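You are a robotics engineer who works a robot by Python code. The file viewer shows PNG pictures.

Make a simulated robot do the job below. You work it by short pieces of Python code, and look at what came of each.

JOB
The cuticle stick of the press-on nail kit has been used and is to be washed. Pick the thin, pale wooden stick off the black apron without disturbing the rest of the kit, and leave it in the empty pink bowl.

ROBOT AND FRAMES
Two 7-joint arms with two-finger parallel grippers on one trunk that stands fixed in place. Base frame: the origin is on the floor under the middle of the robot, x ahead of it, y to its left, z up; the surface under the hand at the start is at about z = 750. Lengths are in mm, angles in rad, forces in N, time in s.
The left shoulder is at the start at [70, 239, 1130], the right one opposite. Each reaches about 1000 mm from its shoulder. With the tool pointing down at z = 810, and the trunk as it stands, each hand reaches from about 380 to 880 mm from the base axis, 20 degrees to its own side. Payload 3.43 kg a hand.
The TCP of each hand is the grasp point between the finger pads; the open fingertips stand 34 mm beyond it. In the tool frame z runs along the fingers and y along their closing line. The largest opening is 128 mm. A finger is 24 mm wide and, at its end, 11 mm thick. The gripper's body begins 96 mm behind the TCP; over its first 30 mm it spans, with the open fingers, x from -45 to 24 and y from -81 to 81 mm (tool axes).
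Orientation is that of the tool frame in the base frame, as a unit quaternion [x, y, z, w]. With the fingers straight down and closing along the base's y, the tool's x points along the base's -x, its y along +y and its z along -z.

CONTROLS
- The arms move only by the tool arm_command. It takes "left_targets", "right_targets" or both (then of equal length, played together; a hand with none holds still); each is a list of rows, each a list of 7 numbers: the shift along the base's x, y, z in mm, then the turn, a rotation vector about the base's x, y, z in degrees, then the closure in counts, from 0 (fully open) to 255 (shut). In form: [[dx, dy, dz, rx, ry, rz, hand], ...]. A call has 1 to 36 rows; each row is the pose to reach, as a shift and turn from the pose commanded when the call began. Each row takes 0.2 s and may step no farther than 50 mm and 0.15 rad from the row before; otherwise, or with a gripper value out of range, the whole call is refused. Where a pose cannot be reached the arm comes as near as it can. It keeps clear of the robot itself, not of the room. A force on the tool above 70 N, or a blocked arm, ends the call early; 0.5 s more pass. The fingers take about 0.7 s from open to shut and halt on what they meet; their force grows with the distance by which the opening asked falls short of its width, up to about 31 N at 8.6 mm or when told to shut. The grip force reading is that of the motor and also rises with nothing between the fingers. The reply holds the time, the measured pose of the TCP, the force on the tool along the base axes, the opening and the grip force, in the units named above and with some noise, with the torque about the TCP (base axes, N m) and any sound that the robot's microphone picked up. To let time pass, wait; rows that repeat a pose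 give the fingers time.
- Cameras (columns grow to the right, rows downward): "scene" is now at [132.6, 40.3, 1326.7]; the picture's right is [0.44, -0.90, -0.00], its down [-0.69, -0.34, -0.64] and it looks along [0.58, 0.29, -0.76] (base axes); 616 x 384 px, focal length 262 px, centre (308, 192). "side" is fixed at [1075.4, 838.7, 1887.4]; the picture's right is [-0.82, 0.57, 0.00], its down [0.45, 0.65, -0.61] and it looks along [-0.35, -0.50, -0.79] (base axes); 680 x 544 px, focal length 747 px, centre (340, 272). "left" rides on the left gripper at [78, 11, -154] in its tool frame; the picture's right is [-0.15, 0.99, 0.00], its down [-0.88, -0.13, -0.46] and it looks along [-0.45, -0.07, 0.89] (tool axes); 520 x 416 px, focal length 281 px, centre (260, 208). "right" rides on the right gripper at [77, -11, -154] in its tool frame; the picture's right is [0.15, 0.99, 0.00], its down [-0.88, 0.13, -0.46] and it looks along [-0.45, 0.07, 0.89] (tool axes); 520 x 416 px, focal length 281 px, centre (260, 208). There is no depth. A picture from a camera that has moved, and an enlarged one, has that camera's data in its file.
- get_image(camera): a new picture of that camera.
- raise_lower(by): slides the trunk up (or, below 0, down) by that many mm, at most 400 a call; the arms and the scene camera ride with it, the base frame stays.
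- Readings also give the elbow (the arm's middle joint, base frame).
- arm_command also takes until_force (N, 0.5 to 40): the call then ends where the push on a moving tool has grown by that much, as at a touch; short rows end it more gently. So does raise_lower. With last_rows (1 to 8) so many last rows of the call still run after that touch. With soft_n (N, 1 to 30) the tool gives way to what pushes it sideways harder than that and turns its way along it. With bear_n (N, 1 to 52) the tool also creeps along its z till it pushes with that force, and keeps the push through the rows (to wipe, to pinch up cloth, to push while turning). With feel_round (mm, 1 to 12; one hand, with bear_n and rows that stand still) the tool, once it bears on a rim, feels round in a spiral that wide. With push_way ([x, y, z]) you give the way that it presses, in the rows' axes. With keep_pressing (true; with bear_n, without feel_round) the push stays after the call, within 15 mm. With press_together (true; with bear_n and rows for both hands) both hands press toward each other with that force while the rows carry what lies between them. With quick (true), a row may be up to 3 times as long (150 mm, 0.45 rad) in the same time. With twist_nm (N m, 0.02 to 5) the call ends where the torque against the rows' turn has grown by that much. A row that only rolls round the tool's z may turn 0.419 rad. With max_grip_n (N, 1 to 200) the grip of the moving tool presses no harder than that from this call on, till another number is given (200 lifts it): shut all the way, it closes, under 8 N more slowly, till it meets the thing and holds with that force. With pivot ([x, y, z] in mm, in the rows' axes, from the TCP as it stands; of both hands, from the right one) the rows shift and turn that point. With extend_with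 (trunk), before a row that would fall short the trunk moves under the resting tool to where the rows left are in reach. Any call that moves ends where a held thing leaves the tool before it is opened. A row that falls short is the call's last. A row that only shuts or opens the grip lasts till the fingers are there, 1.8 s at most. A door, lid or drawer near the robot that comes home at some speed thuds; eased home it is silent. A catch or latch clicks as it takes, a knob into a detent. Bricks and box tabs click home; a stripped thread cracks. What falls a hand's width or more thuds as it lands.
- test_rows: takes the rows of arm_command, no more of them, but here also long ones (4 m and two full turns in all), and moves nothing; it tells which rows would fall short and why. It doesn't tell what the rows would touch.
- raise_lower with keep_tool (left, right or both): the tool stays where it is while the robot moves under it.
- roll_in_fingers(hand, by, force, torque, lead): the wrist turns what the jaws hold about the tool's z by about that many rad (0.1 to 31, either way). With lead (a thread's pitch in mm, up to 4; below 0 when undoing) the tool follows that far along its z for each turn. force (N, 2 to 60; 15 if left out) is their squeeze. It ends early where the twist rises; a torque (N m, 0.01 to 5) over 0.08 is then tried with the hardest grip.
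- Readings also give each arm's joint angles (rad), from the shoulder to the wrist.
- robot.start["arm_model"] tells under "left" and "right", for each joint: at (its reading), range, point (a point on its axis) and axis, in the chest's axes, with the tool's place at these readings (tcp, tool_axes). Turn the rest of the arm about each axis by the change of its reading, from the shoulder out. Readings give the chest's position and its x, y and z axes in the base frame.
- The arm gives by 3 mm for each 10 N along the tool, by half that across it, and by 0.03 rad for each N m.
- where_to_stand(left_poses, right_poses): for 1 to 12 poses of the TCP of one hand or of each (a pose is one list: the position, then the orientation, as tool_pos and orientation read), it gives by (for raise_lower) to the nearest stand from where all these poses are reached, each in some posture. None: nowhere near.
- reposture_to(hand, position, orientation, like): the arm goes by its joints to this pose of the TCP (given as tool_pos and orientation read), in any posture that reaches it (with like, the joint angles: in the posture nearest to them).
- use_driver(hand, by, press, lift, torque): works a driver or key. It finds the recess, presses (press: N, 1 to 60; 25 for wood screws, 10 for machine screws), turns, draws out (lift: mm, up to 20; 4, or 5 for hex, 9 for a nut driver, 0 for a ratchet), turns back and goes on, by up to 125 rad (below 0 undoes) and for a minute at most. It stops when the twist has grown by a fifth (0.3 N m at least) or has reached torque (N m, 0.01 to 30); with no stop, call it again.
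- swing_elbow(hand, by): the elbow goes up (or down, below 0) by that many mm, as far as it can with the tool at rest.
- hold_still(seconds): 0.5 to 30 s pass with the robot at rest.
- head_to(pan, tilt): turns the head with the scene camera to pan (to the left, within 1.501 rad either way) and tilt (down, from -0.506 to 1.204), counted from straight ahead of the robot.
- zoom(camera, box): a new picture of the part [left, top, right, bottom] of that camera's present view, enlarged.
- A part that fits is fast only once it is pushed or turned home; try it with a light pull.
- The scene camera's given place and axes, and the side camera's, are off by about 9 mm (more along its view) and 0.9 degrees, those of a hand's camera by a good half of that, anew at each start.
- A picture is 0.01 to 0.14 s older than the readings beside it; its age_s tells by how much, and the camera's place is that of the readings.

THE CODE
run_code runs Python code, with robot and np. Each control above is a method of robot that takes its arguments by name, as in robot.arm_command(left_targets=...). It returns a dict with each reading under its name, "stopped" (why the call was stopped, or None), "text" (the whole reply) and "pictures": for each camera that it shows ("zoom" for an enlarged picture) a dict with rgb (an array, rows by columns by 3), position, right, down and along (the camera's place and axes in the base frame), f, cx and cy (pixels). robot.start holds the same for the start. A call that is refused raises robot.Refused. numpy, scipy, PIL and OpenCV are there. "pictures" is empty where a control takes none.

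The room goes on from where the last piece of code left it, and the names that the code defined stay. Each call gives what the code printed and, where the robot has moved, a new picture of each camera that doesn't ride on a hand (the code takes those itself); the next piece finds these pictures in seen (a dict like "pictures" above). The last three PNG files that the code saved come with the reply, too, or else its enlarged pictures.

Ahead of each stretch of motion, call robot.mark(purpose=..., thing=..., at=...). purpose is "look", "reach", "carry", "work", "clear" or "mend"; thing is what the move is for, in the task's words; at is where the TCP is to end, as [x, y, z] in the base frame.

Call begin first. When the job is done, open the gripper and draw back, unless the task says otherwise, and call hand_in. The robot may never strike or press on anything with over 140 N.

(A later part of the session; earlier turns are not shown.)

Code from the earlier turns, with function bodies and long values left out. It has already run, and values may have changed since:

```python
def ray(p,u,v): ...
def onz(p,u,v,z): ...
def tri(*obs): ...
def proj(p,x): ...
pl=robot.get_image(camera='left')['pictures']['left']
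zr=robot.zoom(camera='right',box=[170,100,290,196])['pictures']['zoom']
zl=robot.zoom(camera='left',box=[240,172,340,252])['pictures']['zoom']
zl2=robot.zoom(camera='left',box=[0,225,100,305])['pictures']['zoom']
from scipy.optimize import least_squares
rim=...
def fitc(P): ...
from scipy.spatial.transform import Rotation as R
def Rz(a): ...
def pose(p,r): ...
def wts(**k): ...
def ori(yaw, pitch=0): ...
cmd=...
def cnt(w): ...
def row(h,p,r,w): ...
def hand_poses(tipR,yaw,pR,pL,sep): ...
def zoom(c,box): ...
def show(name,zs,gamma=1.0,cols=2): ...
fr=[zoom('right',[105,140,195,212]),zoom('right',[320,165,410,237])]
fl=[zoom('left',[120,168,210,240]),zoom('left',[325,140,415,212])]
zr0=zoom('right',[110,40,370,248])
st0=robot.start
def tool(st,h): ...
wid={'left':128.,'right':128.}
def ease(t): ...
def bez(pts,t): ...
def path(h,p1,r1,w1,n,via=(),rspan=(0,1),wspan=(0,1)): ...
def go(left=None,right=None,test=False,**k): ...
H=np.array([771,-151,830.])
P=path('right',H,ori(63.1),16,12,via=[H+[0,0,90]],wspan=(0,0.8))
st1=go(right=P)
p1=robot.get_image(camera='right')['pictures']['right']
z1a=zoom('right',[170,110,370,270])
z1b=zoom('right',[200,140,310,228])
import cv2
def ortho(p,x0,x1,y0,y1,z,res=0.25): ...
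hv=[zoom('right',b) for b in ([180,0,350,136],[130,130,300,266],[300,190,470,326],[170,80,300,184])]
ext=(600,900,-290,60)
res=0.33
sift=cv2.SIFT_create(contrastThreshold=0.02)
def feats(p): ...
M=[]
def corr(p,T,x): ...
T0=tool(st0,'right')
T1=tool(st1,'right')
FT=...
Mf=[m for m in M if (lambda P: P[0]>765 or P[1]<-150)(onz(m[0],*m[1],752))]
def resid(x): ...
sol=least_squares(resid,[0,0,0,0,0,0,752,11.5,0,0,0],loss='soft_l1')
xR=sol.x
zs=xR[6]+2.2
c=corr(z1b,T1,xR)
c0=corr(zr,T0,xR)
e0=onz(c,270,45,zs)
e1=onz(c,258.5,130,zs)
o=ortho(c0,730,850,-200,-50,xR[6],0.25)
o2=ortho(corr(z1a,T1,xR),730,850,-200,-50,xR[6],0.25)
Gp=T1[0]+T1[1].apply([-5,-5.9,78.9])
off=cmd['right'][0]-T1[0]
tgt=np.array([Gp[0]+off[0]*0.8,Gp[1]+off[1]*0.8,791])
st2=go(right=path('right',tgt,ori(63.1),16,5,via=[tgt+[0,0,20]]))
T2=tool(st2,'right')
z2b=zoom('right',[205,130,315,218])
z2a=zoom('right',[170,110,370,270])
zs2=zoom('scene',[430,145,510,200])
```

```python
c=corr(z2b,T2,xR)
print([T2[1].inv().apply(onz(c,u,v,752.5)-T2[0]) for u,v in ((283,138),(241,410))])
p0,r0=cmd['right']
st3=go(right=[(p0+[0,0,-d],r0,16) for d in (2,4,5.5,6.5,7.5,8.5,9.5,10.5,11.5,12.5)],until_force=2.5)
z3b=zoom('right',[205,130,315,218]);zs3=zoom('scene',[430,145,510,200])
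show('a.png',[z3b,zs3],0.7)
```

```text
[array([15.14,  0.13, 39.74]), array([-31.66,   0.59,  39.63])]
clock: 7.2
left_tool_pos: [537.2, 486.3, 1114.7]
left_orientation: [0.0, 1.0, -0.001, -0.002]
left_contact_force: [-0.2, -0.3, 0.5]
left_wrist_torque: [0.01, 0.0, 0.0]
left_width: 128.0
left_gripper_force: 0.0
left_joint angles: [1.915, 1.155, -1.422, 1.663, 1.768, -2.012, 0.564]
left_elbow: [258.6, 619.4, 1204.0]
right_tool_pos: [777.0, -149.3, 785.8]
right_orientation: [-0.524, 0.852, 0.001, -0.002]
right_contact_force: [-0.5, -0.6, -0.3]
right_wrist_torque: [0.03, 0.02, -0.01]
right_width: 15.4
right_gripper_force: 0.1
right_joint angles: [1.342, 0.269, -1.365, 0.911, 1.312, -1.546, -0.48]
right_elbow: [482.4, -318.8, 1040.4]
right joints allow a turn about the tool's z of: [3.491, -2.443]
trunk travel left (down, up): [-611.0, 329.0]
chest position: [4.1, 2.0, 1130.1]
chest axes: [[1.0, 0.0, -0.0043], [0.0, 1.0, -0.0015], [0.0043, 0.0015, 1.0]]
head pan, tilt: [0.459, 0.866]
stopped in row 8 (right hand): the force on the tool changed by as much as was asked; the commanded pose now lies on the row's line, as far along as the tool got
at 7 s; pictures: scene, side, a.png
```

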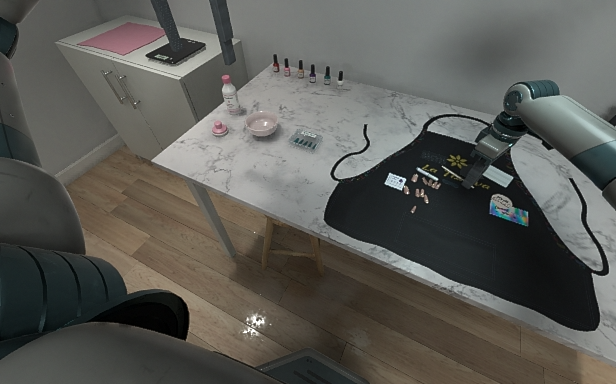

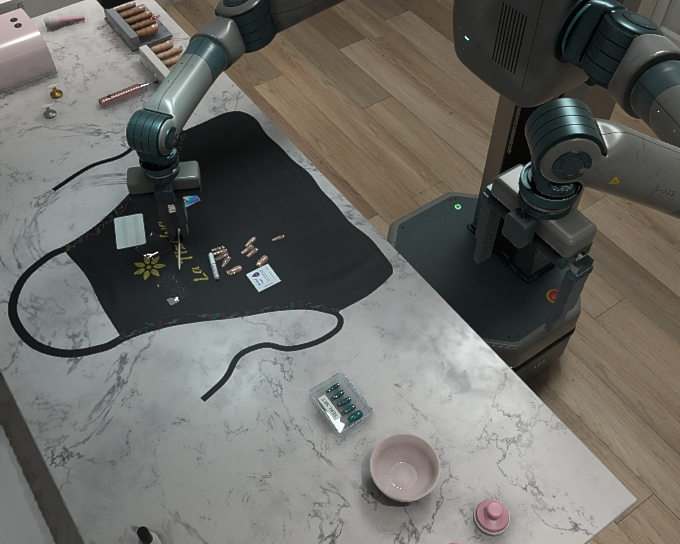

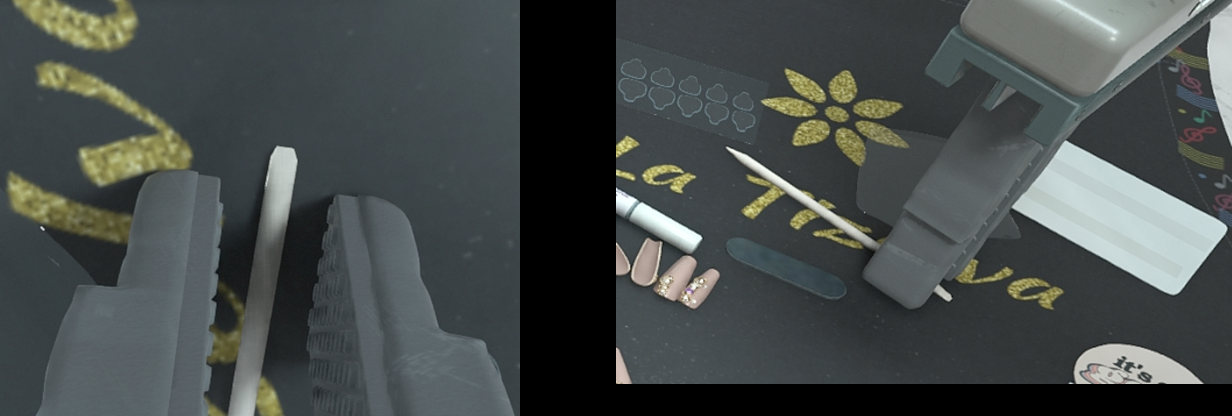

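```python
p0,r0=cmd['right']
st4=go(right=[(p0+[0,0,-0.8],r0,12),(p0+[0,0,-0.8],r0,7),(p0+[0,0,-0.8],r0,0),(p0+[0,0,-0.8],r0,0)])
z4b=zoom('right',[205,130,315,218]);zs4=zoom('scene',[430,145,510,200])
show('a.png',[z4b,zs4],0.7)
```

```text
clock: 8.6
left_tool_pos: [536.8, 486.5, 1114.9]
left_orientation: [0.0, 1.0, -0.001, -0.002]
left_contact_force: [0.0, 0.2, 0.1]
left_mean force: [0.08, 0.19, -0.13]
left_wrist_torque: [-0.01, 0.02, 0.02]
left_width: 128.0
left_gripper_force: 0.2
left_joint angles: [1.915, 1.155, -1.422, 1.663, 1.768, -2.012, 0.564]
left_elbow: [258.6, 619.4, 1204.0]
right_tool_pos: [776.0, -150.6, 786.8]
right_orientation: [-0.524, 0.851, 0.0, 0.001]
right_contact_force: [-0.8, 0.5, 2.8]
right_mean force: [0.16, -0.56, 2.32]
right_wrist_torque: [-0.01, 0.01, -0.03]
right_width: 2.4
right_gripper_force: 27.5
right_joint angles: [1.339, 0.276, -1.365, 0.927, 1.307, -1.541, -0.471]
right_elbow: [481.7, -327.6, 1040.0]
right joints allow a turn about the tool's z of: [3.491, -2.443]
trunk travel left (down, up): [-611.0, 329.0]
chest position: [3.8, 2.1, 1130.2]
chest axes: [[1.0, 0.0, -0.0041], [0.0, 1.0, -0.0015], [0.0041, 0.0015, 1.0]]
head pan, tilt: [0.459, 0.866]
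at 9 s; pictures: scene, side, a.png
```

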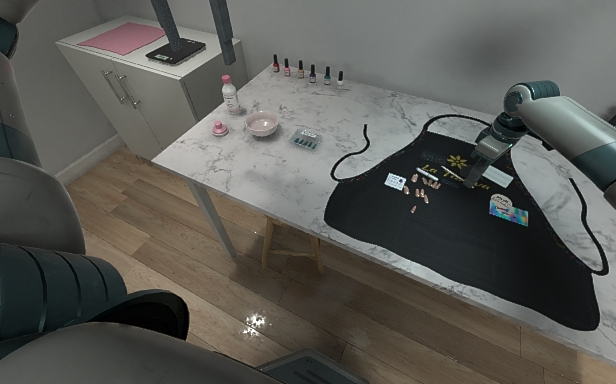

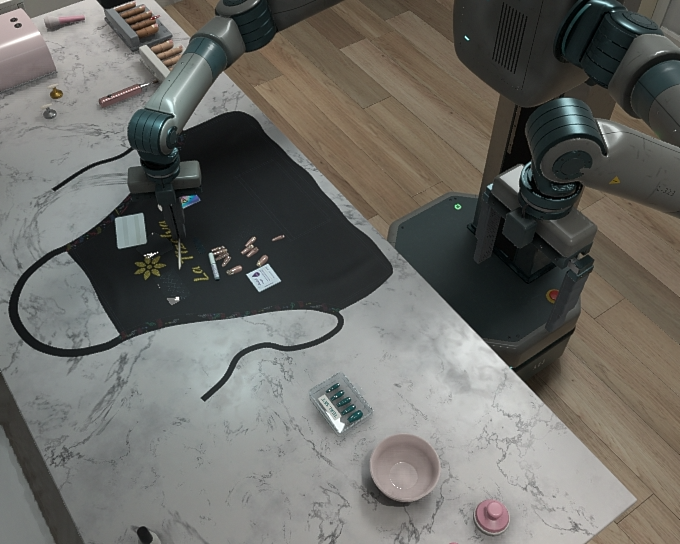

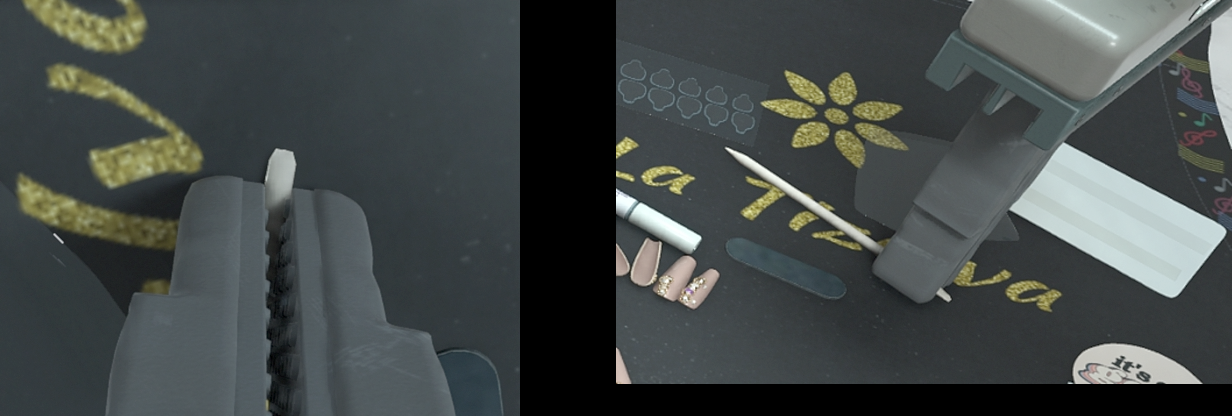

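```python
PR,rR,PL,rL=hand_poses((600,60,850),90,25,25,48)
robot.mark(purpose='carry',thing='cuticle stick',at=[float(v) for v in PR])
p0,r0=cmd['right']
st5=go(right=[(p0+[0,0,d],r0,0) for d in (1.5,4,8,14,20)])
z5b=zoom('right',[225,145,295,201]);zs5=zoom('scene',[430,140,510,195]);zl5=zoom('left',[0,235,70,291]);zd5=zoom('side',[140,200,220,275])
show('a.png',[z5b,zs5,zl5,zd5],0.7)
```

```text
clock: 10.2
left_tool_pos: [537.0, 486.4, 1114.9]
left_orientation: [0.0, 1.0, -0.001, -0.002]
left_contact_force: [-0.4, 0.1, -0.2]
left_wrist_torque: [0.02, -0.01, -0.01]
left_width: 128.0
left_gripper_force: 0.1
left_joint angles: [1.916, 1.155, -1.422, 1.663, 1.768, -2.012, 0.564]
left_elbow: [258.6, 619.4, 1204.0]
right_tool_pos: [775.7, -150.4, 805.1]
right_orientation: [-0.524, 0.851, 0.0, 0.001]
right_contact_force: [0.4, -0.2, 0.3]
right_wrist_torque: [0.01, 0.03, 0.02]
right_width: 2.4
right_gripper_force: 27.0
right_joint angles: [1.36, 0.284, -1.353, 0.949, 1.314, -1.573, -0.461]
right_elbow: [481.3, -330.6, 1051.3]
right joints allow a turn about the tool's z of: [3.491, -2.443]
trunk travel left (down, up): [-611.0, 329.0]
chest position: [4.2, 1.9, 1130.2]
chest axes: [[1.0, 0.0, -0.0044], [0.0, 1.0, -0.0014], [0.0044, 0.0014, 1.0]]
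head pan, tilt: [0.459, 0.866]
at 10 s; pictures: scene, side, a.png
```

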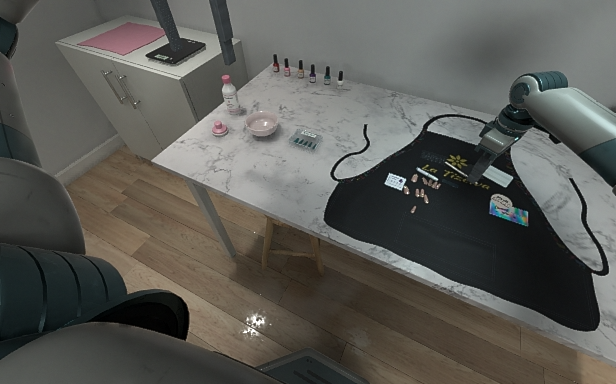

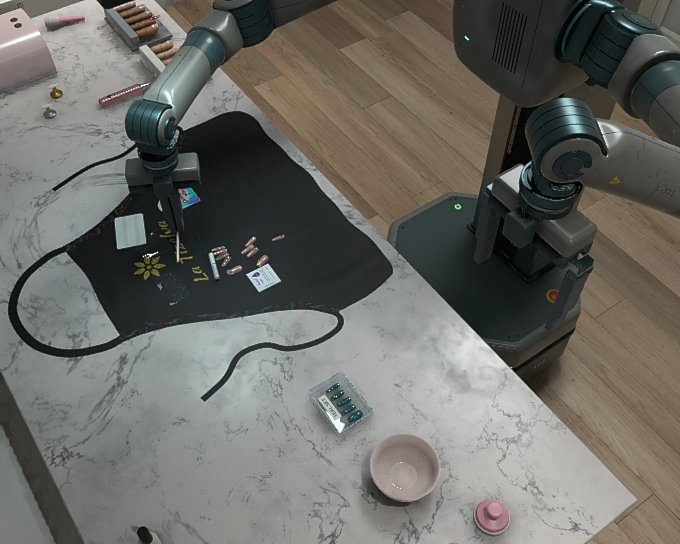

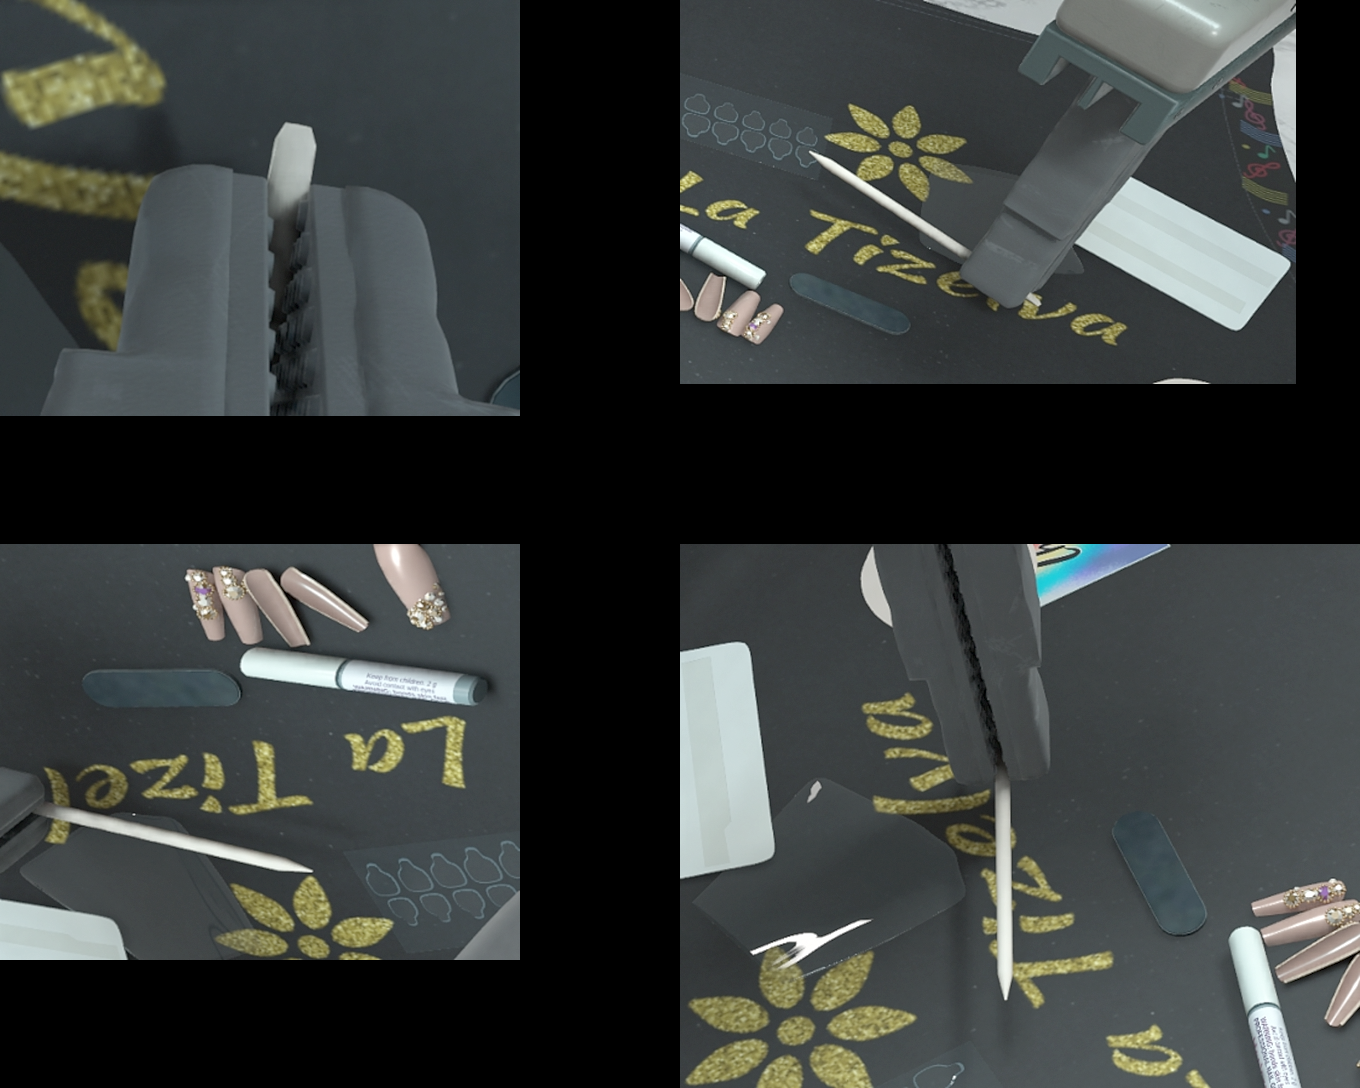

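```python
rR=ori(90,20);rL=ori(-90,20)
tipR=np.array([640,60,832.]);PR=tipR-rR.apply([0,0,32.5])
dS=rR.apply([-1,0,0]);PL=tipR+dS*43.5-rL.apply([0,0,26.5])
zL=rL.apply([0,0,1]);PLpre=PL-zL*45
n=18
Pr=path('right',PR,rR,0,n,via=[cmd['right'][0]+[0,0,60]],rspan=(0.1,1))
Pl=path('left',PLpre,rL,24,n,via=[PLpre-zL*110],wspan=(0.1,0.8))
t=go(left=Pl,right=Pr,test=True);print(t,PR,PL)
if 'every row is in reach' in t:
    robot.mark(purpose='carry',thing='cuticle stick',at=[float(v) for v in PR])
    st6=go(left=Pl,right=Pr)
    p6=robot.get_image(camera='left')['pictures']['left']
    z6=zoom('left',[190,130,330,242])
    sc=robot.get_image(camera='scene')['pictures']['scene'];u,v=proj(sc,tipR+dS*40+[0,0,15])
    zs6=zoom('scene',[u-50,v-32,u+50,v+32])
    u,v=proj(seen['side'],tipR+dS*40+[0,0,15]);zd6=zoom('side',[u-60,v-48,u+60,v+48])
    show('a.png',[p6,z6,zs6,zd6],0.7)
```

```text
every row is in reach [640.    48.88 862.54] [640.   109.94 871.78]
clock: 15.0
left_tool_pos: [637.9, 124.0, 915.3]
left_orientation: [0.697, 0.696, -0.124, 0.122]
left_contact_force: [-0.2, 0.3, -0.3]
left_wrist_torque: [0.0, -0.02, 0.01]
left_width: 24.5
left_gripper_force: 0.1
left_joint angles: [1.515, 0.651, -1.459, 1.677, 1.716, -1.354, -0.564]
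left_elbow: [431.2, 473.6, 1113.6]
right_tool_pos: [640.2, 47.9, 862.2]
right_orientation: [-0.695, 0.697, 0.124, 0.124]
right_contact_force: [-0.5, -0.3, 0.2]
right_wrist_torque: [-0.01, -0.01, 0.01]
right_width: 2.4
right_gripper_force: 26.5
right_joint angles: [1.278, 0.274, -1.236, 1.529, 1.4, -1.471, -0.389]
right_elbow: [477.8, -326.1, 1020.1]
left joints allow a turn about the tool's z of: [2.443, -3.665]
right joints allow a turn about the tool's z of: [3.665, -2.618]
trunk travel left (down, up): [-611.0, 329.0]
chest position: [4.9, -0.1, 1130.3]
chest axes: [[1.0, 0.0, -0.0048], [0.0, 1.0, -0.0007], [0.0048, 0.0007, 1.0]]
head pan, tilt: [0.459, 0.866]
at 15 s; pictures: scene, side, a.png
```

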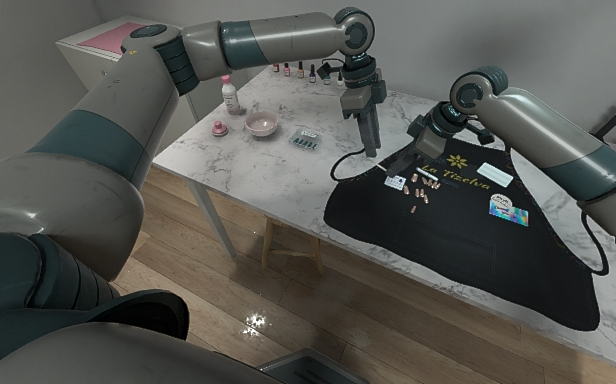

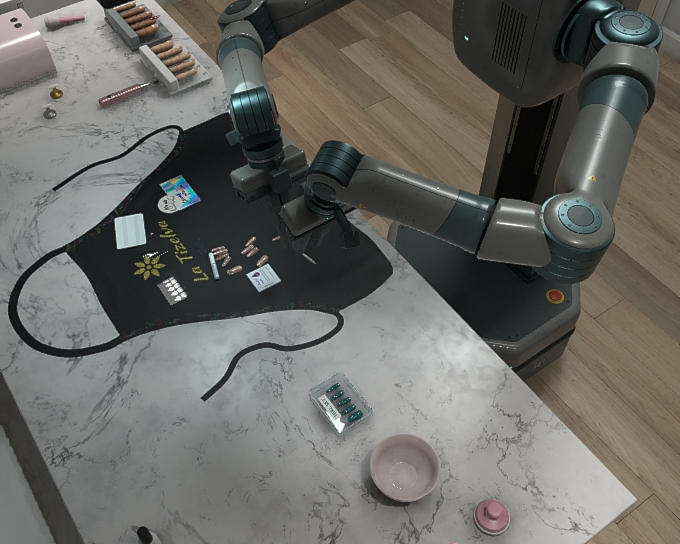

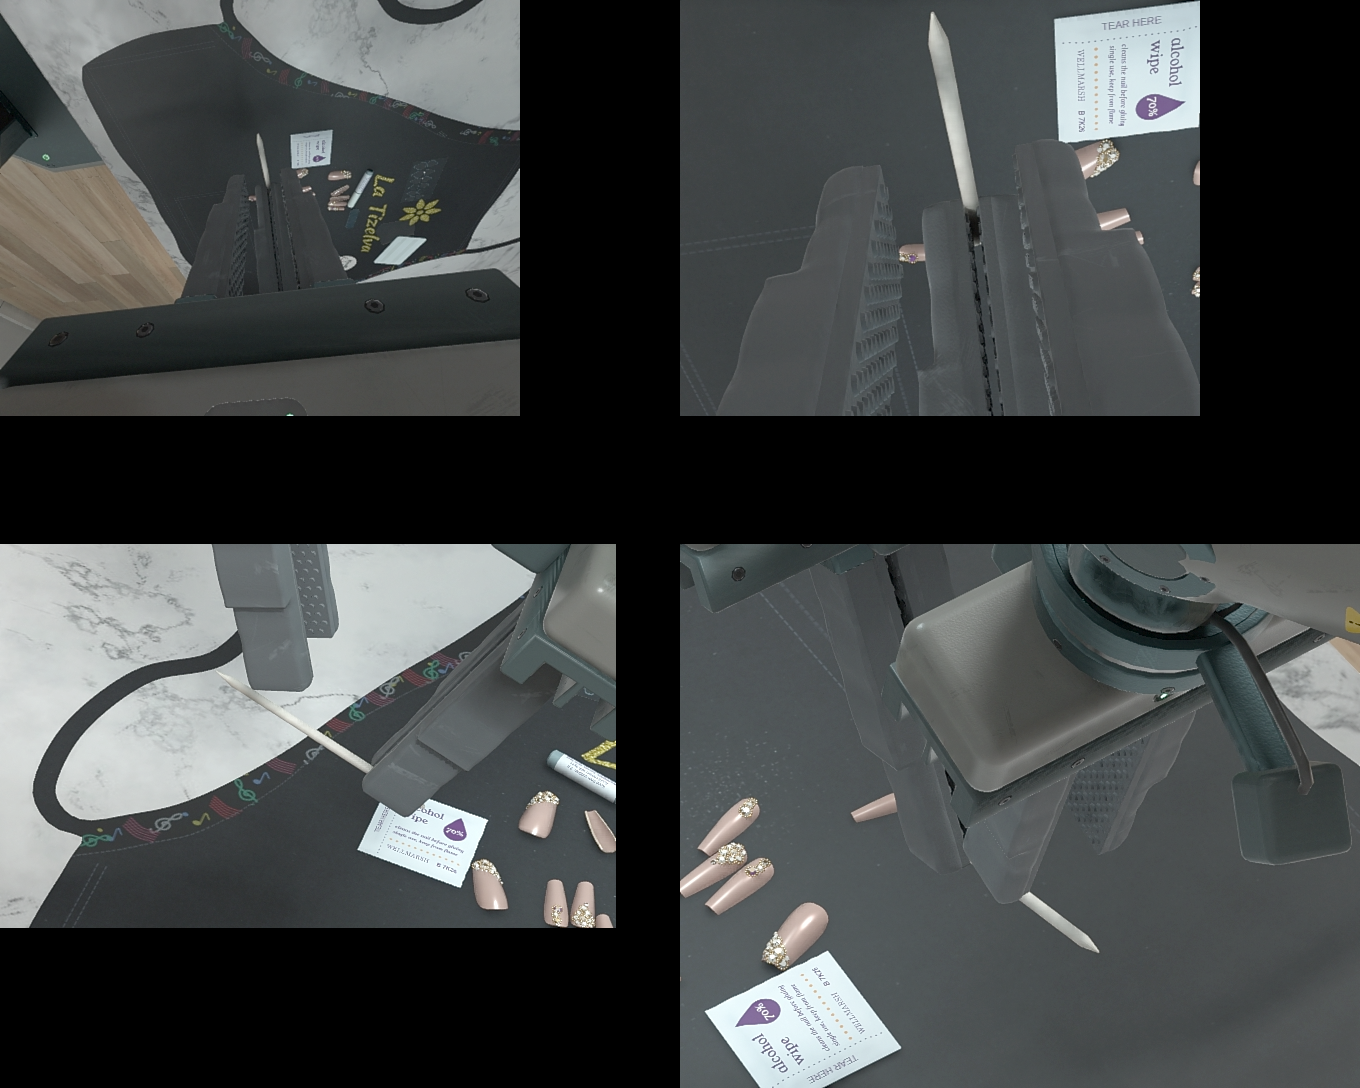

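```python
TL0=tool(st0,'left');TL6=tool(st6,'left');TR6=tool(st6,'right')
lv=[zoom('left',[330,140,470,252]),zoom('left',[320,190,430,278])]
ref=corr(zr,T0,xR);ref0=corr(zr0,T0,xR)
ML=[]
for a in (ref,ref0):
    Pa,da=feats(a)
    for b,T in ((lv[0],TL6),(lv[1],TL6),(zl2,TL0),(zl5,TL0)):
        Pb,db=feats(b);n=0
        for m,m2 in cv2.BFMatcher().knnMatch(da,db,k=2):
            if m.distance<0.7*m2.distance and np.linalg.norm(Pa[m.queryIdx]-Pb[m.trainIdx])<20 and Pa[m.queryIdx][0]>770:
                ML.append((onz(a,*proj(a,Pa[m.queryIdx]),750.7),b,T,proj(b,Pb[m.trainIdx])));n+=1
        print(n,end=' ')
FL=[(fl[0],TL0,(311,96),1,-1,128),(fl[0],TL0,(361,258),-1,-1,128),(fl[1],TL0,(170,107),1,1,128),(fl[1],TL0,(170,281),-1,1,128),(z6,TL6,(201,165),1,-1,24.5),(z6,TL6,(335,146),1,1,24.5)]
def residL(x):
    C={id(b):corr(b,T,x) for b,T in ((lv[0],TL6),(lv[1],TL6),(zl2,TL0),(zl5,TL0))}
    r=[]
    for P,b,T,uv in ML: r+=list(((onz(C[id(b)],*uv,750.7)-P)[:2]-(x[8:10] if T is TL0 else x[10:12]))/1.0)
    for p,T,uv,sx,sy,w in FL:
        r+=list((proj(corr(p,T,x),T[0]+T[1].apply([sx*x[6],sy*(w/2+x[7]),34]))-uv)/2.5)
    r+=list(x[:3]/3)+list(x[3:6]/0.4)+[(x[6]-11.7)/0.3,(x[7]-0.6)/0.5]+list(x[8:10]/3)+list(x[10:12]/1.5)
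    return np.array(r)
sol=least_squares(residL,[0,0,0,0,0,0,11.7,0.6,0,0,0,0],loss='soft_l1');xL=sol.x
print(xL,np.sqrt(np.diag(np.linalg.inv(sol.jac.T@sol.jac))),sol.fun[-24:])
def intool(T,P): return T[1].inv().apply(P-T[0])
c=corr(z6,TL6,xL)
for xx,uv in ((-91.5,(253,12)),(-12,(290,208))):
    P=TR6[0]+TR6[1].apply([xx,0,32.5]);o,d=ray(c,*uv);Q=o+d*((P-o)@d)
    print(P,proj(c,P),uv,'kin',intool(TL6,P),'cam',intool(TL6,Q))
print(TL6[0]-cmd['left'][0],(TL6[1]*cmd['left'][1].inv()).as_rotvec(degrees=True))
```

```text
531 557 526 475 201 139 153 114 [ 0.33 -1.52  0.2   0.23 -0.04  0.31 11.49  0.69  0.24  1.51 -0.26 -2.45] [0.25 0.17 0.34 0.02 0.03 0.02 0.19 0.18 0.33 0.37 0.23 0.31] [ 0.15  0.73  0.44 -0.33  0.26  0.65  0.17  0.75 -1.35 -3.08 -0.88 -3.34
  0.11 -0.51  0.07  0.58 -0.1   0.78 -0.7   0.19  0.08  0.5  -0.18 -1.64]
[640.47 144.99 863.3 ] [257.95  -1.36] (253, 12) kin [37.54  2.66 41.66] cam [35.37  1.42 41.14]
[640.25  70.39 835.84] [295.47 196.11] (290, 208) kin [-23.15   2.65  93.01] cam [-25.72   0.88  91.87]
[-2.1  -1.33  1.23] [-0.03  0.15 -0.11]
at 15 s; pictures: 076_zoom.png, 077_zoom.png
```

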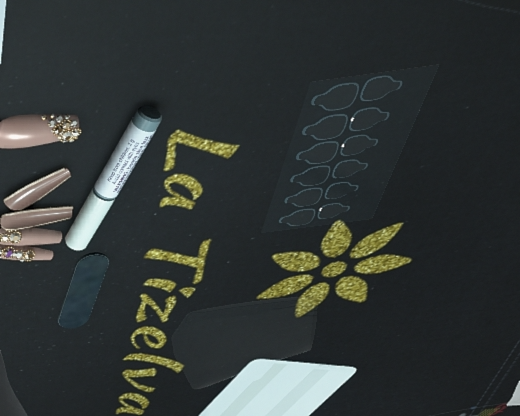

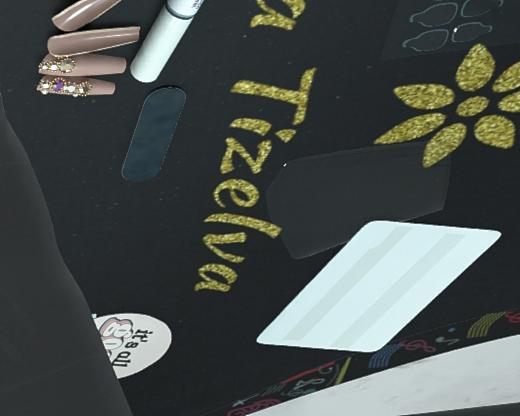

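```python
tg=cmd['left'][0]+rL.apply([-0.5,1.0,45.5])
P=path('left',tg,rL,15,6,wspan=(0,0.7))
print(go(left=P,test=True))
robot.mark(purpose='reach',thing='cuticle stick',at=[float(v) for v in tg])
st7=go(left=P)
TL7=tool(st7,'left');TR7=tool(st7,'right')
z7=zoom('left',[180,100,330,220])
u,v=proj(sc,tipR+dS*40+[0,0,15]);zs7=zoom('scene',[u-50,v-32,u+50,v+32])
show('a.png',[z7,zs7],0.7)
```

```text
every row is in reach
clock: 16.9
left_tool_pos: [639.1, 107.6, 873.5]
left_orientation: [0.698, 0.696, -0.12, 0.123]
left_contact_force: [0.2, 0.2, 0.9]
left_wrist_torque: [-0.01, 0.0, -0.01]
left_width: 14.5
left_gripper_force: 0.0
left_joint angles: [1.464, 0.62, -1.497, 1.667, 1.66, -1.288, -0.555]
left_elbow: [436.6, 462.2, 1096.3]
right_tool_pos: [640.2, 47.8, 862.2]
right_orientation: [-0.695, 0.697, 0.124, 0.124]
right_contact_force: [0.5, -0.4, -0.3]
right_wrist_torque: [-0.03, 0.01, -0.01]
right_width: 2.4
right_gripper_force: 27.1
right_joint angles: [1.276, 0.276, -1.237, 1.527, 1.4, -1.471, -0.389]
right_elbow: [477.8, -326.1, 1020.1]
left joints allow a turn about the tool's z of: [2.443, -3.491]
trunk travel left (down, up): [-611.0, 329.0]
chest position: [5.7, 0.5, 1131.9]
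chest axes: [[1.0, 0.0, -0.0048], [0.0, 1.0, -0.0007], [0.0048, 0.0007, 1.0]]
head pan, tilt: [0.459, 0.866]
at 17 s; pictures: scene, side, a.png
```

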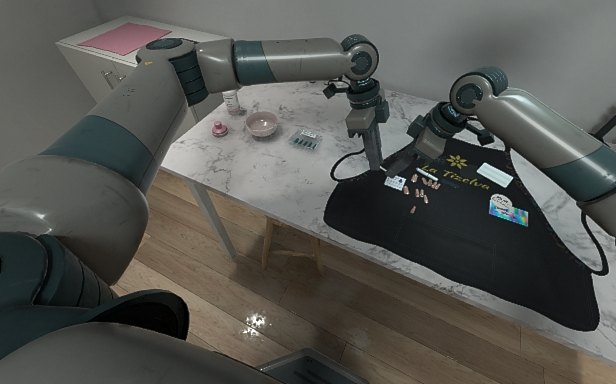

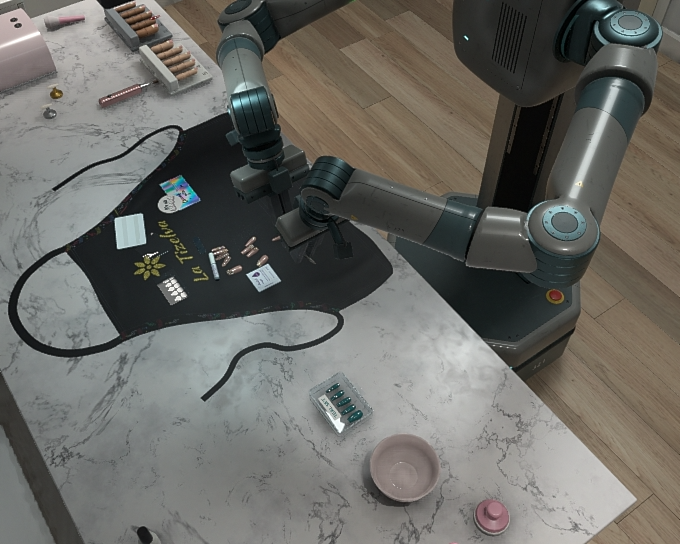

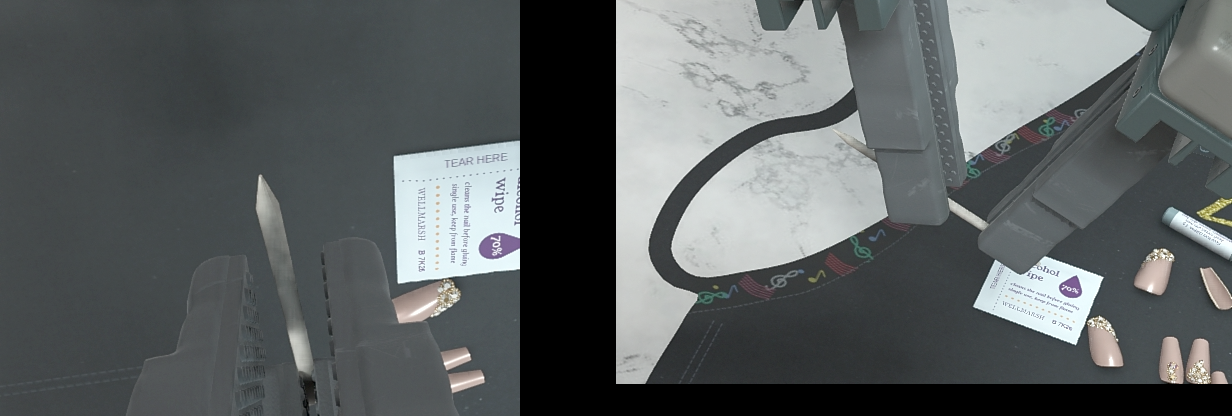

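```python
c=corr(z7,TL7,xL);ys=[]
for xx,uv in ((-91.5,(260,174)),(-12,(307,374))):
    P=TR7[0]+TR7[1].apply([xx,0,32.5]);o,d=ray(c,*uv);Q=o+d*((P-o)@d)
    print('kin',intool(TL7,P),'cam',intool(TL7,Q));ys.append(intool(TL7,Q)[1])
if abs(np.mean(ys))<1.2:
    p0,r0=cmd['left']
    st8=go(left=[(p0,r0,8),(p0,r0,0),(p0,r0,0)])
    TL8=tool(st8,'left')
    z8=zoom('left',[180,100,330,220])
    u,v=proj(sc,tipR+dS*40+[0,0,15]);zs8=zoom('scene',[u-50,v-32,u+50,v+32])
    show('a.png',[z8,zs8],0.7)
```

```text
kin [38.55  1.25 -3.02] cam [37.63 -0.55 -3.39]
kin [-22.37   1.05  48.06] cam [-24.32  -0.63  46.98]
clock: 18.1
left_tool_pos: [638.8, 107.6, 873.5]
left_orientation: [0.697, 0.696, -0.123, 0.123]
left_contact_force: [0.2, 0.5, 0.0]
left_mean force: [0.35, 0.01, 0.0]
left_wrist_torque: [0.01, -0.02, 0.0]
left_width: 2.5
left_gripper_force: 31.0
left_joint angles: [1.463, 0.621, -1.497, 1.667, 1.662, -1.288, -0.555]
left_elbow: [438.1, 461.6, 1095.2]
right_tool_pos: [640.1, 47.6, 862.1]
right_orientation: [-0.695, 0.698, 0.123, 0.125]
right_contact_force: [-1.3, -0.6, 0.6]
right_mean force: [-0.26, -0.16, 0.18]
right_wrist_torque: [-0.01, 0.0, 0.01]
right_width: 2.6
right_gripper_force: 27.1
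right_joint angles: [1.276, 0.276, -1.237, 1.529, 1.4, -1.471, -0.391]
right_elbow: [477.8, -326.1, 1020.1]
left joints allow a turn about the tool's z of: [2.443, -3.491]
trunk travel left (down, up): [-611.0, 329.0]
chest position: [5.8, 0.5, 1131.9]
chest axes: [[1.0, 0.0, -0.0048], [0.0, 1.0, -0.0007], [0.0048, 0.0007, 1.0]]
head pan, tilt: [0.459, 0.866]
at 18 s; pictures: scene, side, a.png
```

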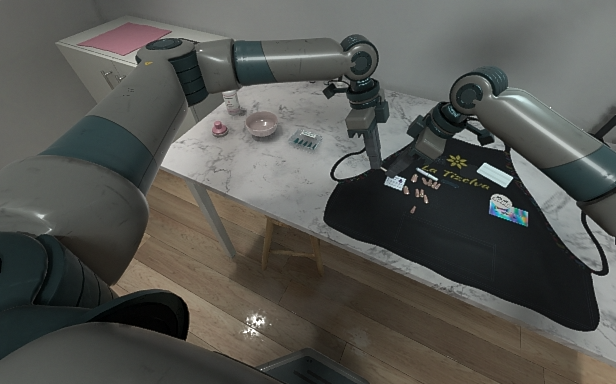

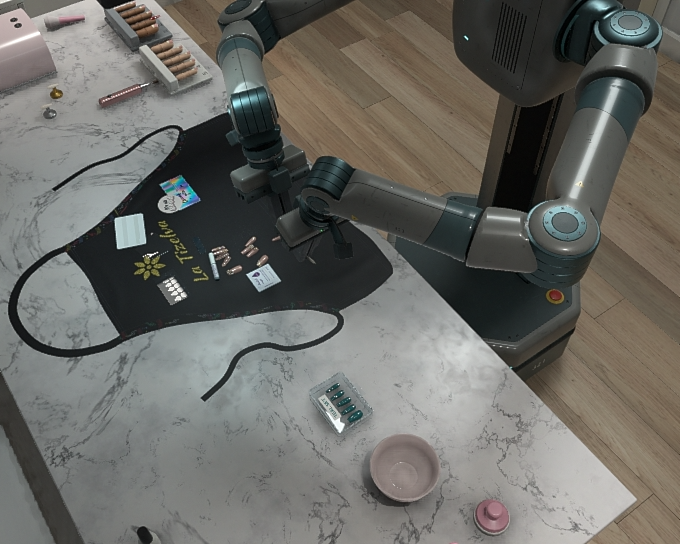

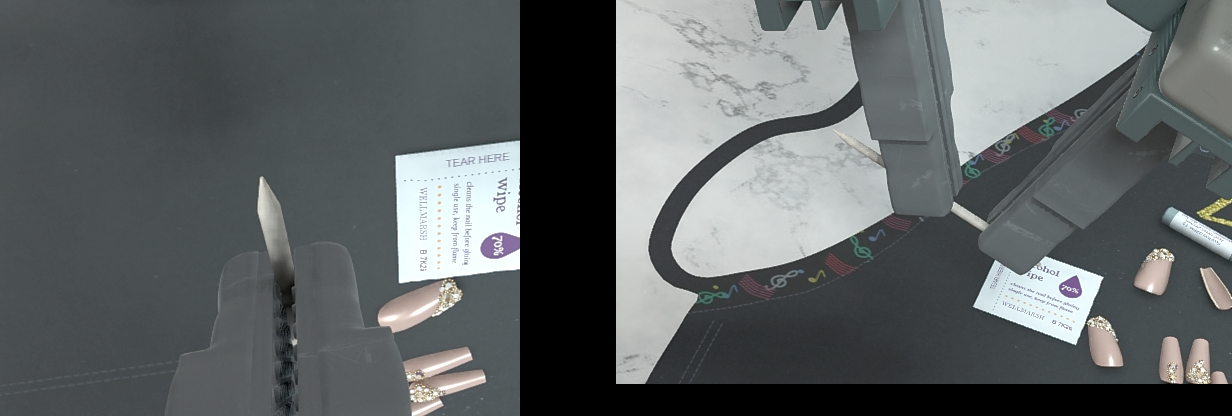

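```python
cl=corr(zl,TL0,xL)
Cb=onz(cl,248,175,754);print(Cb,[ (z,fitc(np.array([onz(cl,u,v,z) for u,v in rim['zl'][1]]))) for z in (790,792,794)])
print('bottle',onz(corr(pl,TL0,xL),362,220,750),tri((corr(pl,TL0,xL),392,252),(st0['pictures']['scene'],225,76)))
Eb=np.array([-44.8,0,64.8]);Ep=np.array([37.8,0,-3.3])
rP=ori(-90,9.5)
PP=np.array([Cb[0],Cb[1]-24,758.5])-rP.apply(Eb);print('place TCP',PP)
p0,r0=cmd['right'];zR=r0.apply([0,0,1]);Rend=np.array([640,-50,960.])
Pr=[(p0,r0,20),(p0,r0,35)];wid['right']=35
Pr+=path('right',Rend,r0,128,8,via=[p0-zR*50],wspan=(0,0.8));wid['right']=0
hov=PP+[0,0,62]
Pl=path('left',hov,rP,0,18,via=[cmd['left'][0]+[10,90,50],hov+[0,-20,60]])
t=go(right=Pr,test=True);t2=go(left=Pl,test=True);print(t,t2)
print('lowest end on the way',[ (p+r.apply(Eb)).round(0).tolist() for p,r,w in Pl[8:]])
if 'every row is in reach' in t and 'every row is in reach' in t2:
    robot.mark(purpose='clear',thing='cuticle stick',at=Rend.tolist())
    st9=go(right=Pr)
    if not st9['stopped'] and st9['left_width']>1.5:
        robot.mark(purpose='carry',thing='cuticle stick',at=PP.tolist())
        st10=go(left=Pl)
        TL10=tool(st10,'left')
        p10=robot.get_image(camera='left')['pictures']['left']
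        z10=zoom('left',[150,85,380,269])
        zs10=zoom('scene',[210,80,320,150]);zd10=zoom('side',[330,400,480,520])
        show('a.png',[p10,z10,zs10,zd10],0.9)
```

```text
[722.21 510.42 754.  ] [(790, (array([722.96, 510.62]), np.float64(54.880782724835086), np.float64(0.49078233118750836))), (792, (array([721.85, 510.55]), np.float64(54.65192586542866), np.float64(0.4887357331364232))), (794, (array([720.75, 510.49]), np.float64(54.42306900603075), np.float64(0.4866891350853799)))]
bottle [781.75 662.65 750.  ] (array([747.58, 650.03, 920.91]), [8.8, 8.8])
place TCP [722.21 541.31 815.02]
every row is in reach every row is in reach
lowest end on the way [[685.0, 292.0, 864.0], [695.0, 341.0, 863.0], [704.0, 384.0, 860.0], [711.0, 421.0, 855.0], [716.0, 448.0, 847.0], [719.0, 467.0, 840.0], [721.0, 478.0, 832.0], [722.0, 483.0, 826.0], [722.0, 486.0, 822.0], [722.0, 486.0, 820.0]]
clock: 21.1
left_tool_pos: [638.6, 107.1, 873.4]
left_orientation: [0.697, 0.696, -0.123, 0.123]
left_contact_force: [0.0, 0.6, -0.4]
left_wrist_torque: [0.01, 0.01, 0.01]
left_width: 2.5
left_gripper_force: 31.2
left_joint angles: [1.464, 0.621, -1.497, 1.667, 1.662, -1.29, -0.555]
left_elbow: [438.1, 461.6, 1095.2]
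right_tool_pos: [638.3, -52.2, 959.7]
right_orientation: [-0.695, 0.697, 0.123, 0.126]
right_contact_force: [0.0, -0.1, -0.3]
right_wrist_torque: [0.02, -0.01, 0.0]
right_width: 127.7
right_gripper_force: 0.2
right_joint angles: [1.389, 0.463, -1.14, 1.637, 1.567, -1.604, -0.429]
right_elbow: [465.5, -403.3, 1071.7]
right joints allow a turn about the tool's z of: [3.316, -2.443]
trunk travel left (down, up): [-611.0, 329.0]
chest position: [5.3, 0.7, 1131.2]
chest axes: [[1.0, 0.0, -0.0048], [0.0, 1.0, -0.0003], [0.0048, 0.0003, 1.0]]
head pan, tilt: [0.459, 0.866]
Traceback (most recent call last):
  File "code18", line 20, in <module>
    st10=go(left=Pl)
  File "code8", line 21, in go
    r=robot.arm_command(**a,**k)
Refused: row 9 steps farther than a row can; nothing moved
at 21 s; pictures: scene, side
```

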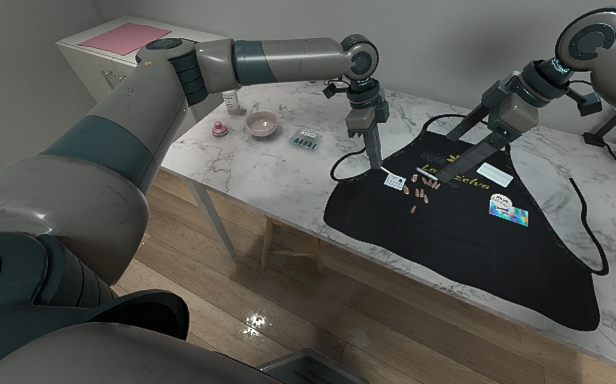

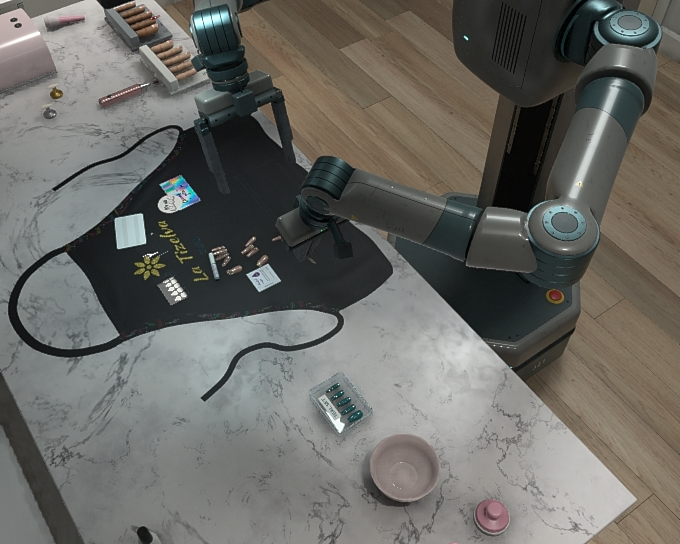

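```python
rP=ori(0,9.5)
PP=np.array([Cb[0]+24,Cb[1],758.5])-rP.apply(Eb);print('place TCP',PP)
hov=PP+[0,0,58]
Pl=path('left',hov,rP,0,22,via=[cmd['left'][0]+[5,110,40],hov+[0,-30,55]])
steps=[(np.linalg.norm(b[0]-a[0]),(b[1]*a[1].inv()).magnitude()) for a,b in zip(Pl[:-1],Pl[1:])];print(np.max(steps,0))
t2=go(left=Pl+[(PP,rP,0)],test=True);print(t2)
if 'every row is in reach' in t2:
    robot.mark(purpose='carry',thing='cuticle stick',at=PP.tolist())
    st10=go(left=Pl)
    TL10=tool(st10,'left')
    p10=robot.get_image(camera='left')['pictures']['left']
    z10=zoom('left',[150,85,380,269])
    zs10=zoom('scene',[210,80,320,150]);zd10=zoom('side',[330,400,480,520])
    show('a.png',[p10,z10,zs10,zd10],0.9)
```

```text
place TCP [691.33 510.42 815.02]
[36.21  0.11]
every row is in reach
clock: 26.1
left_tool_pos: [688.3, 509.6, 874.2]
left_orientation: [-0.002, 0.996, 0.001, 0.084]
left_contact_force: [0.2, 0.7, -0.1]
left_wrist_torque: [0.05, 0.0, -0.01]
left_width: 2.5
left_gripper_force: 31.0
left_joint angles: [1.524, 1.035, -1.552, 1.379, 1.489, -1.382, 0.353]
left_elbow: [320.6, 591.5, 1116.9]
right_tool_pos: [638.7, -50.8, 960.2]
right_orientation: [-0.695, 0.697, 0.123, 0.125]
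right_contact_force: [0.2, 0.5, -0.1]
right_wrist_torque: [-0.01, 0.0, -0.01]
right_width: 127.7
right_gripper_force: 0.0
right_joint angles: [1.389, 0.461, -1.14, 1.635, 1.567, -1.604, -0.429]
right_elbow: [465.5, -403.3, 1071.7]
left joints allow a turn about the tool's z of: [3.316, -2.618]
trunk travel left (down, up): [-611.0, 329.0]
chest position: [5.6, 1.9, 1130.6]
chest axes: [[1.0, 0.0, -0.0045], [0.0, 1.0, -0.0012], [0.0045, 0.0012, 1.0]]
head pan, tilt: [0.459, 0.866]
at 26 s; pictures: scene, side, a.png
```

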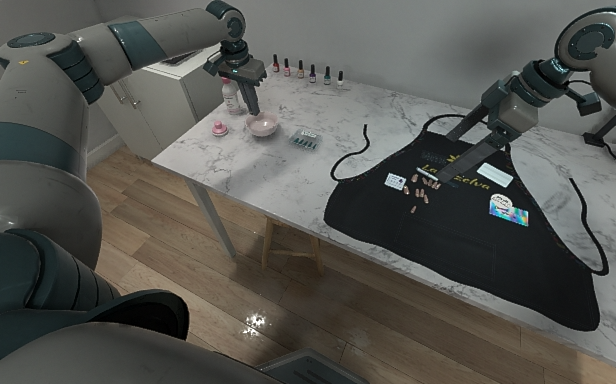

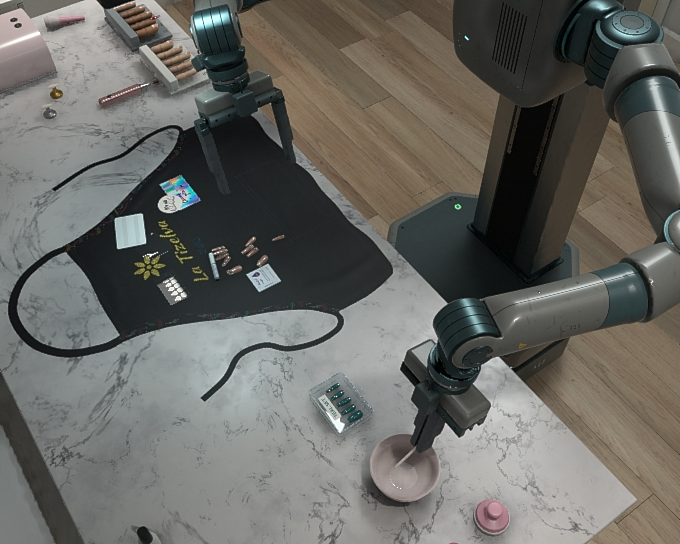

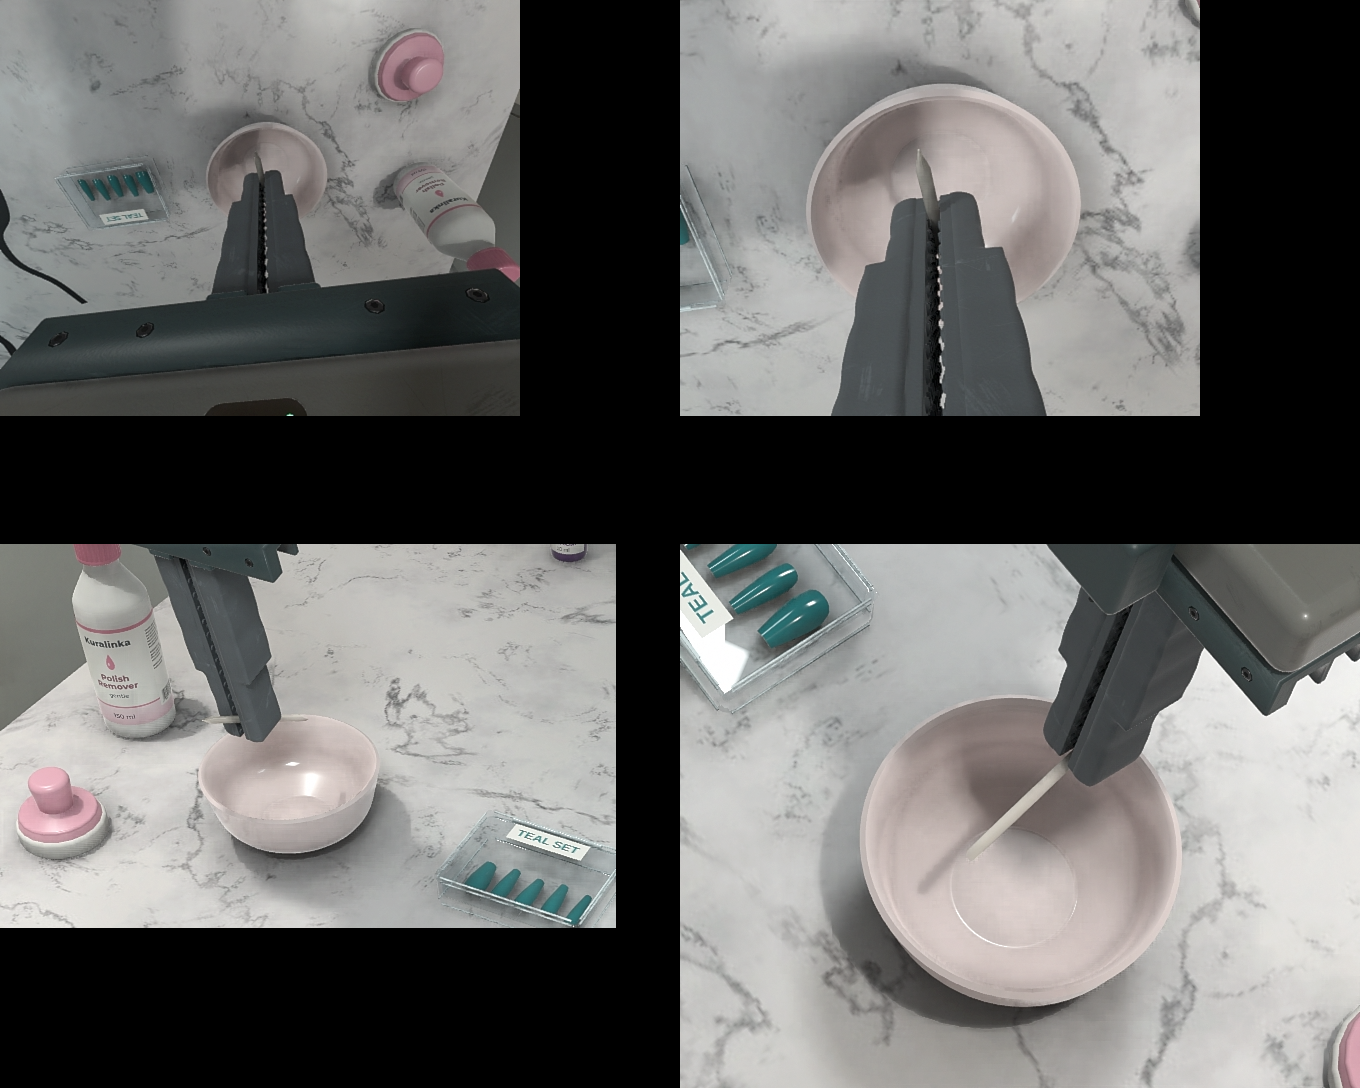

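```python
c10=corr(z10,TL10,xL)
pts10=[(127,205),(401,203),(262,96),(165,135),(360,130),(150,273),(380,268)]
for z in (786,790,794,798):
    print(z,fitc(np.array([onz(c10,u,v,z) for u,v in pts10])),fitc(np.array([onz(cl,u,v,z) for u,v in rim['zl'][1]])))
eb=TL10[0]+TL10[1].apply(Eb);ep=TL10[0]+TL10[1].apply(Ep)
def shift(p,P,uv):
    q=dict(p);d=np.array(uv)-proj(p,P);q['cx']=p['cx']+d[0];q['cy']=p['cy']+d[1];return q
sS=shift(zs10,eb,(307,174));sD=shift(zd10,eb,(289,314))
print('tip check',proj(sS,ep),(203,177),proj(c10,ep),(238,148))
ptsS=[(199,228),(380,217),(300,170),(285,278),(232,187),(352,182),(223,263),(350,260)]
for z in (786,790,794,798):
    print(z,'scene',fitc(np.array([onz(sS,u,v,z) for u,v in ptsS])),'side',fitc(np.array([onz(sD,u,v,z) for u,v in rim['z3'][1]])))
print('floor',tri((sD,334,343),(cl,248,175)),tri((sD,334,343),(c10,258,174)))
print(eb,ep)
```

```text
786 (array([728.33, 510.33]), np.float64(56.135540374882716), np.float64(0.6464836773455693)) (array([725.18, 510.74]), np.float64(55.33849644363679), np.float64(0.49487552728960604))
790 (array([725.81, 510.49]), np.float64(55.14132743498881), np.float64(0.6350338465759433)) (array([722.96, 510.62]), np.float64(54.880782724835086), np.float64(0.49078233118750836))
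794 (array([723.3 , 510.66]), np.float64(54.147114495070426), np.float64(0.6235840158062782)) (array([720.75, 510.49]), np.float64(54.42306900603075), np.float64(0.4866891350853799))
798 (array([720.78, 510.82]), np.float64(53.15290155515823), np.float64(0.612134185036601)) (array([718.53, 510.37]), np.float64(53.96535528723181), np.float64(0.4825959389832703))
tip check [202.34 178.65] (203, 177) [232.59 142.91] (238, 148)
786 scene (array([733.15, 520.76]), np.float64(55.79237878736441), np.float64(0.5368009727087554)) side (array([715.26, 506.03]), np.float64(55.42534692504274), np.float64(0.6610198426649687))
790 scene (array([728.71, 517.21]), np.float64(55.37986582035452), np.float64(0.5328320191213178)) side (array([716.56, 507.24]), np.float64(55.22405639689263), np.float64(0.6586191895228948))
794 scene (array([724.27, 513.65]), np.float64(54.96735285335177), np.float64(0.5288630655338485)) side (array([717.87, 508.44]), np.float64(55.022765868745196), np.float64(0.6562185363808386))
798 scene (array([719.83, 510.09]), np.float64(54.55483988633927), np.float64(0.5248941119463081)) side (array([719.18, 509.65]), np.float64(54.821475340597296), np.float64(0.6538178832388021))
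floor (array([719.  , 509.97, 760.5 ]), [0.3, 0.3]) (array([718.39, 509.57, 758.59]), [0.4, 0.4])
[743.32 509.92 817.82] [650.48 509.45 871.12]
at 26 s; pictures: none, as the robot has not moved
```

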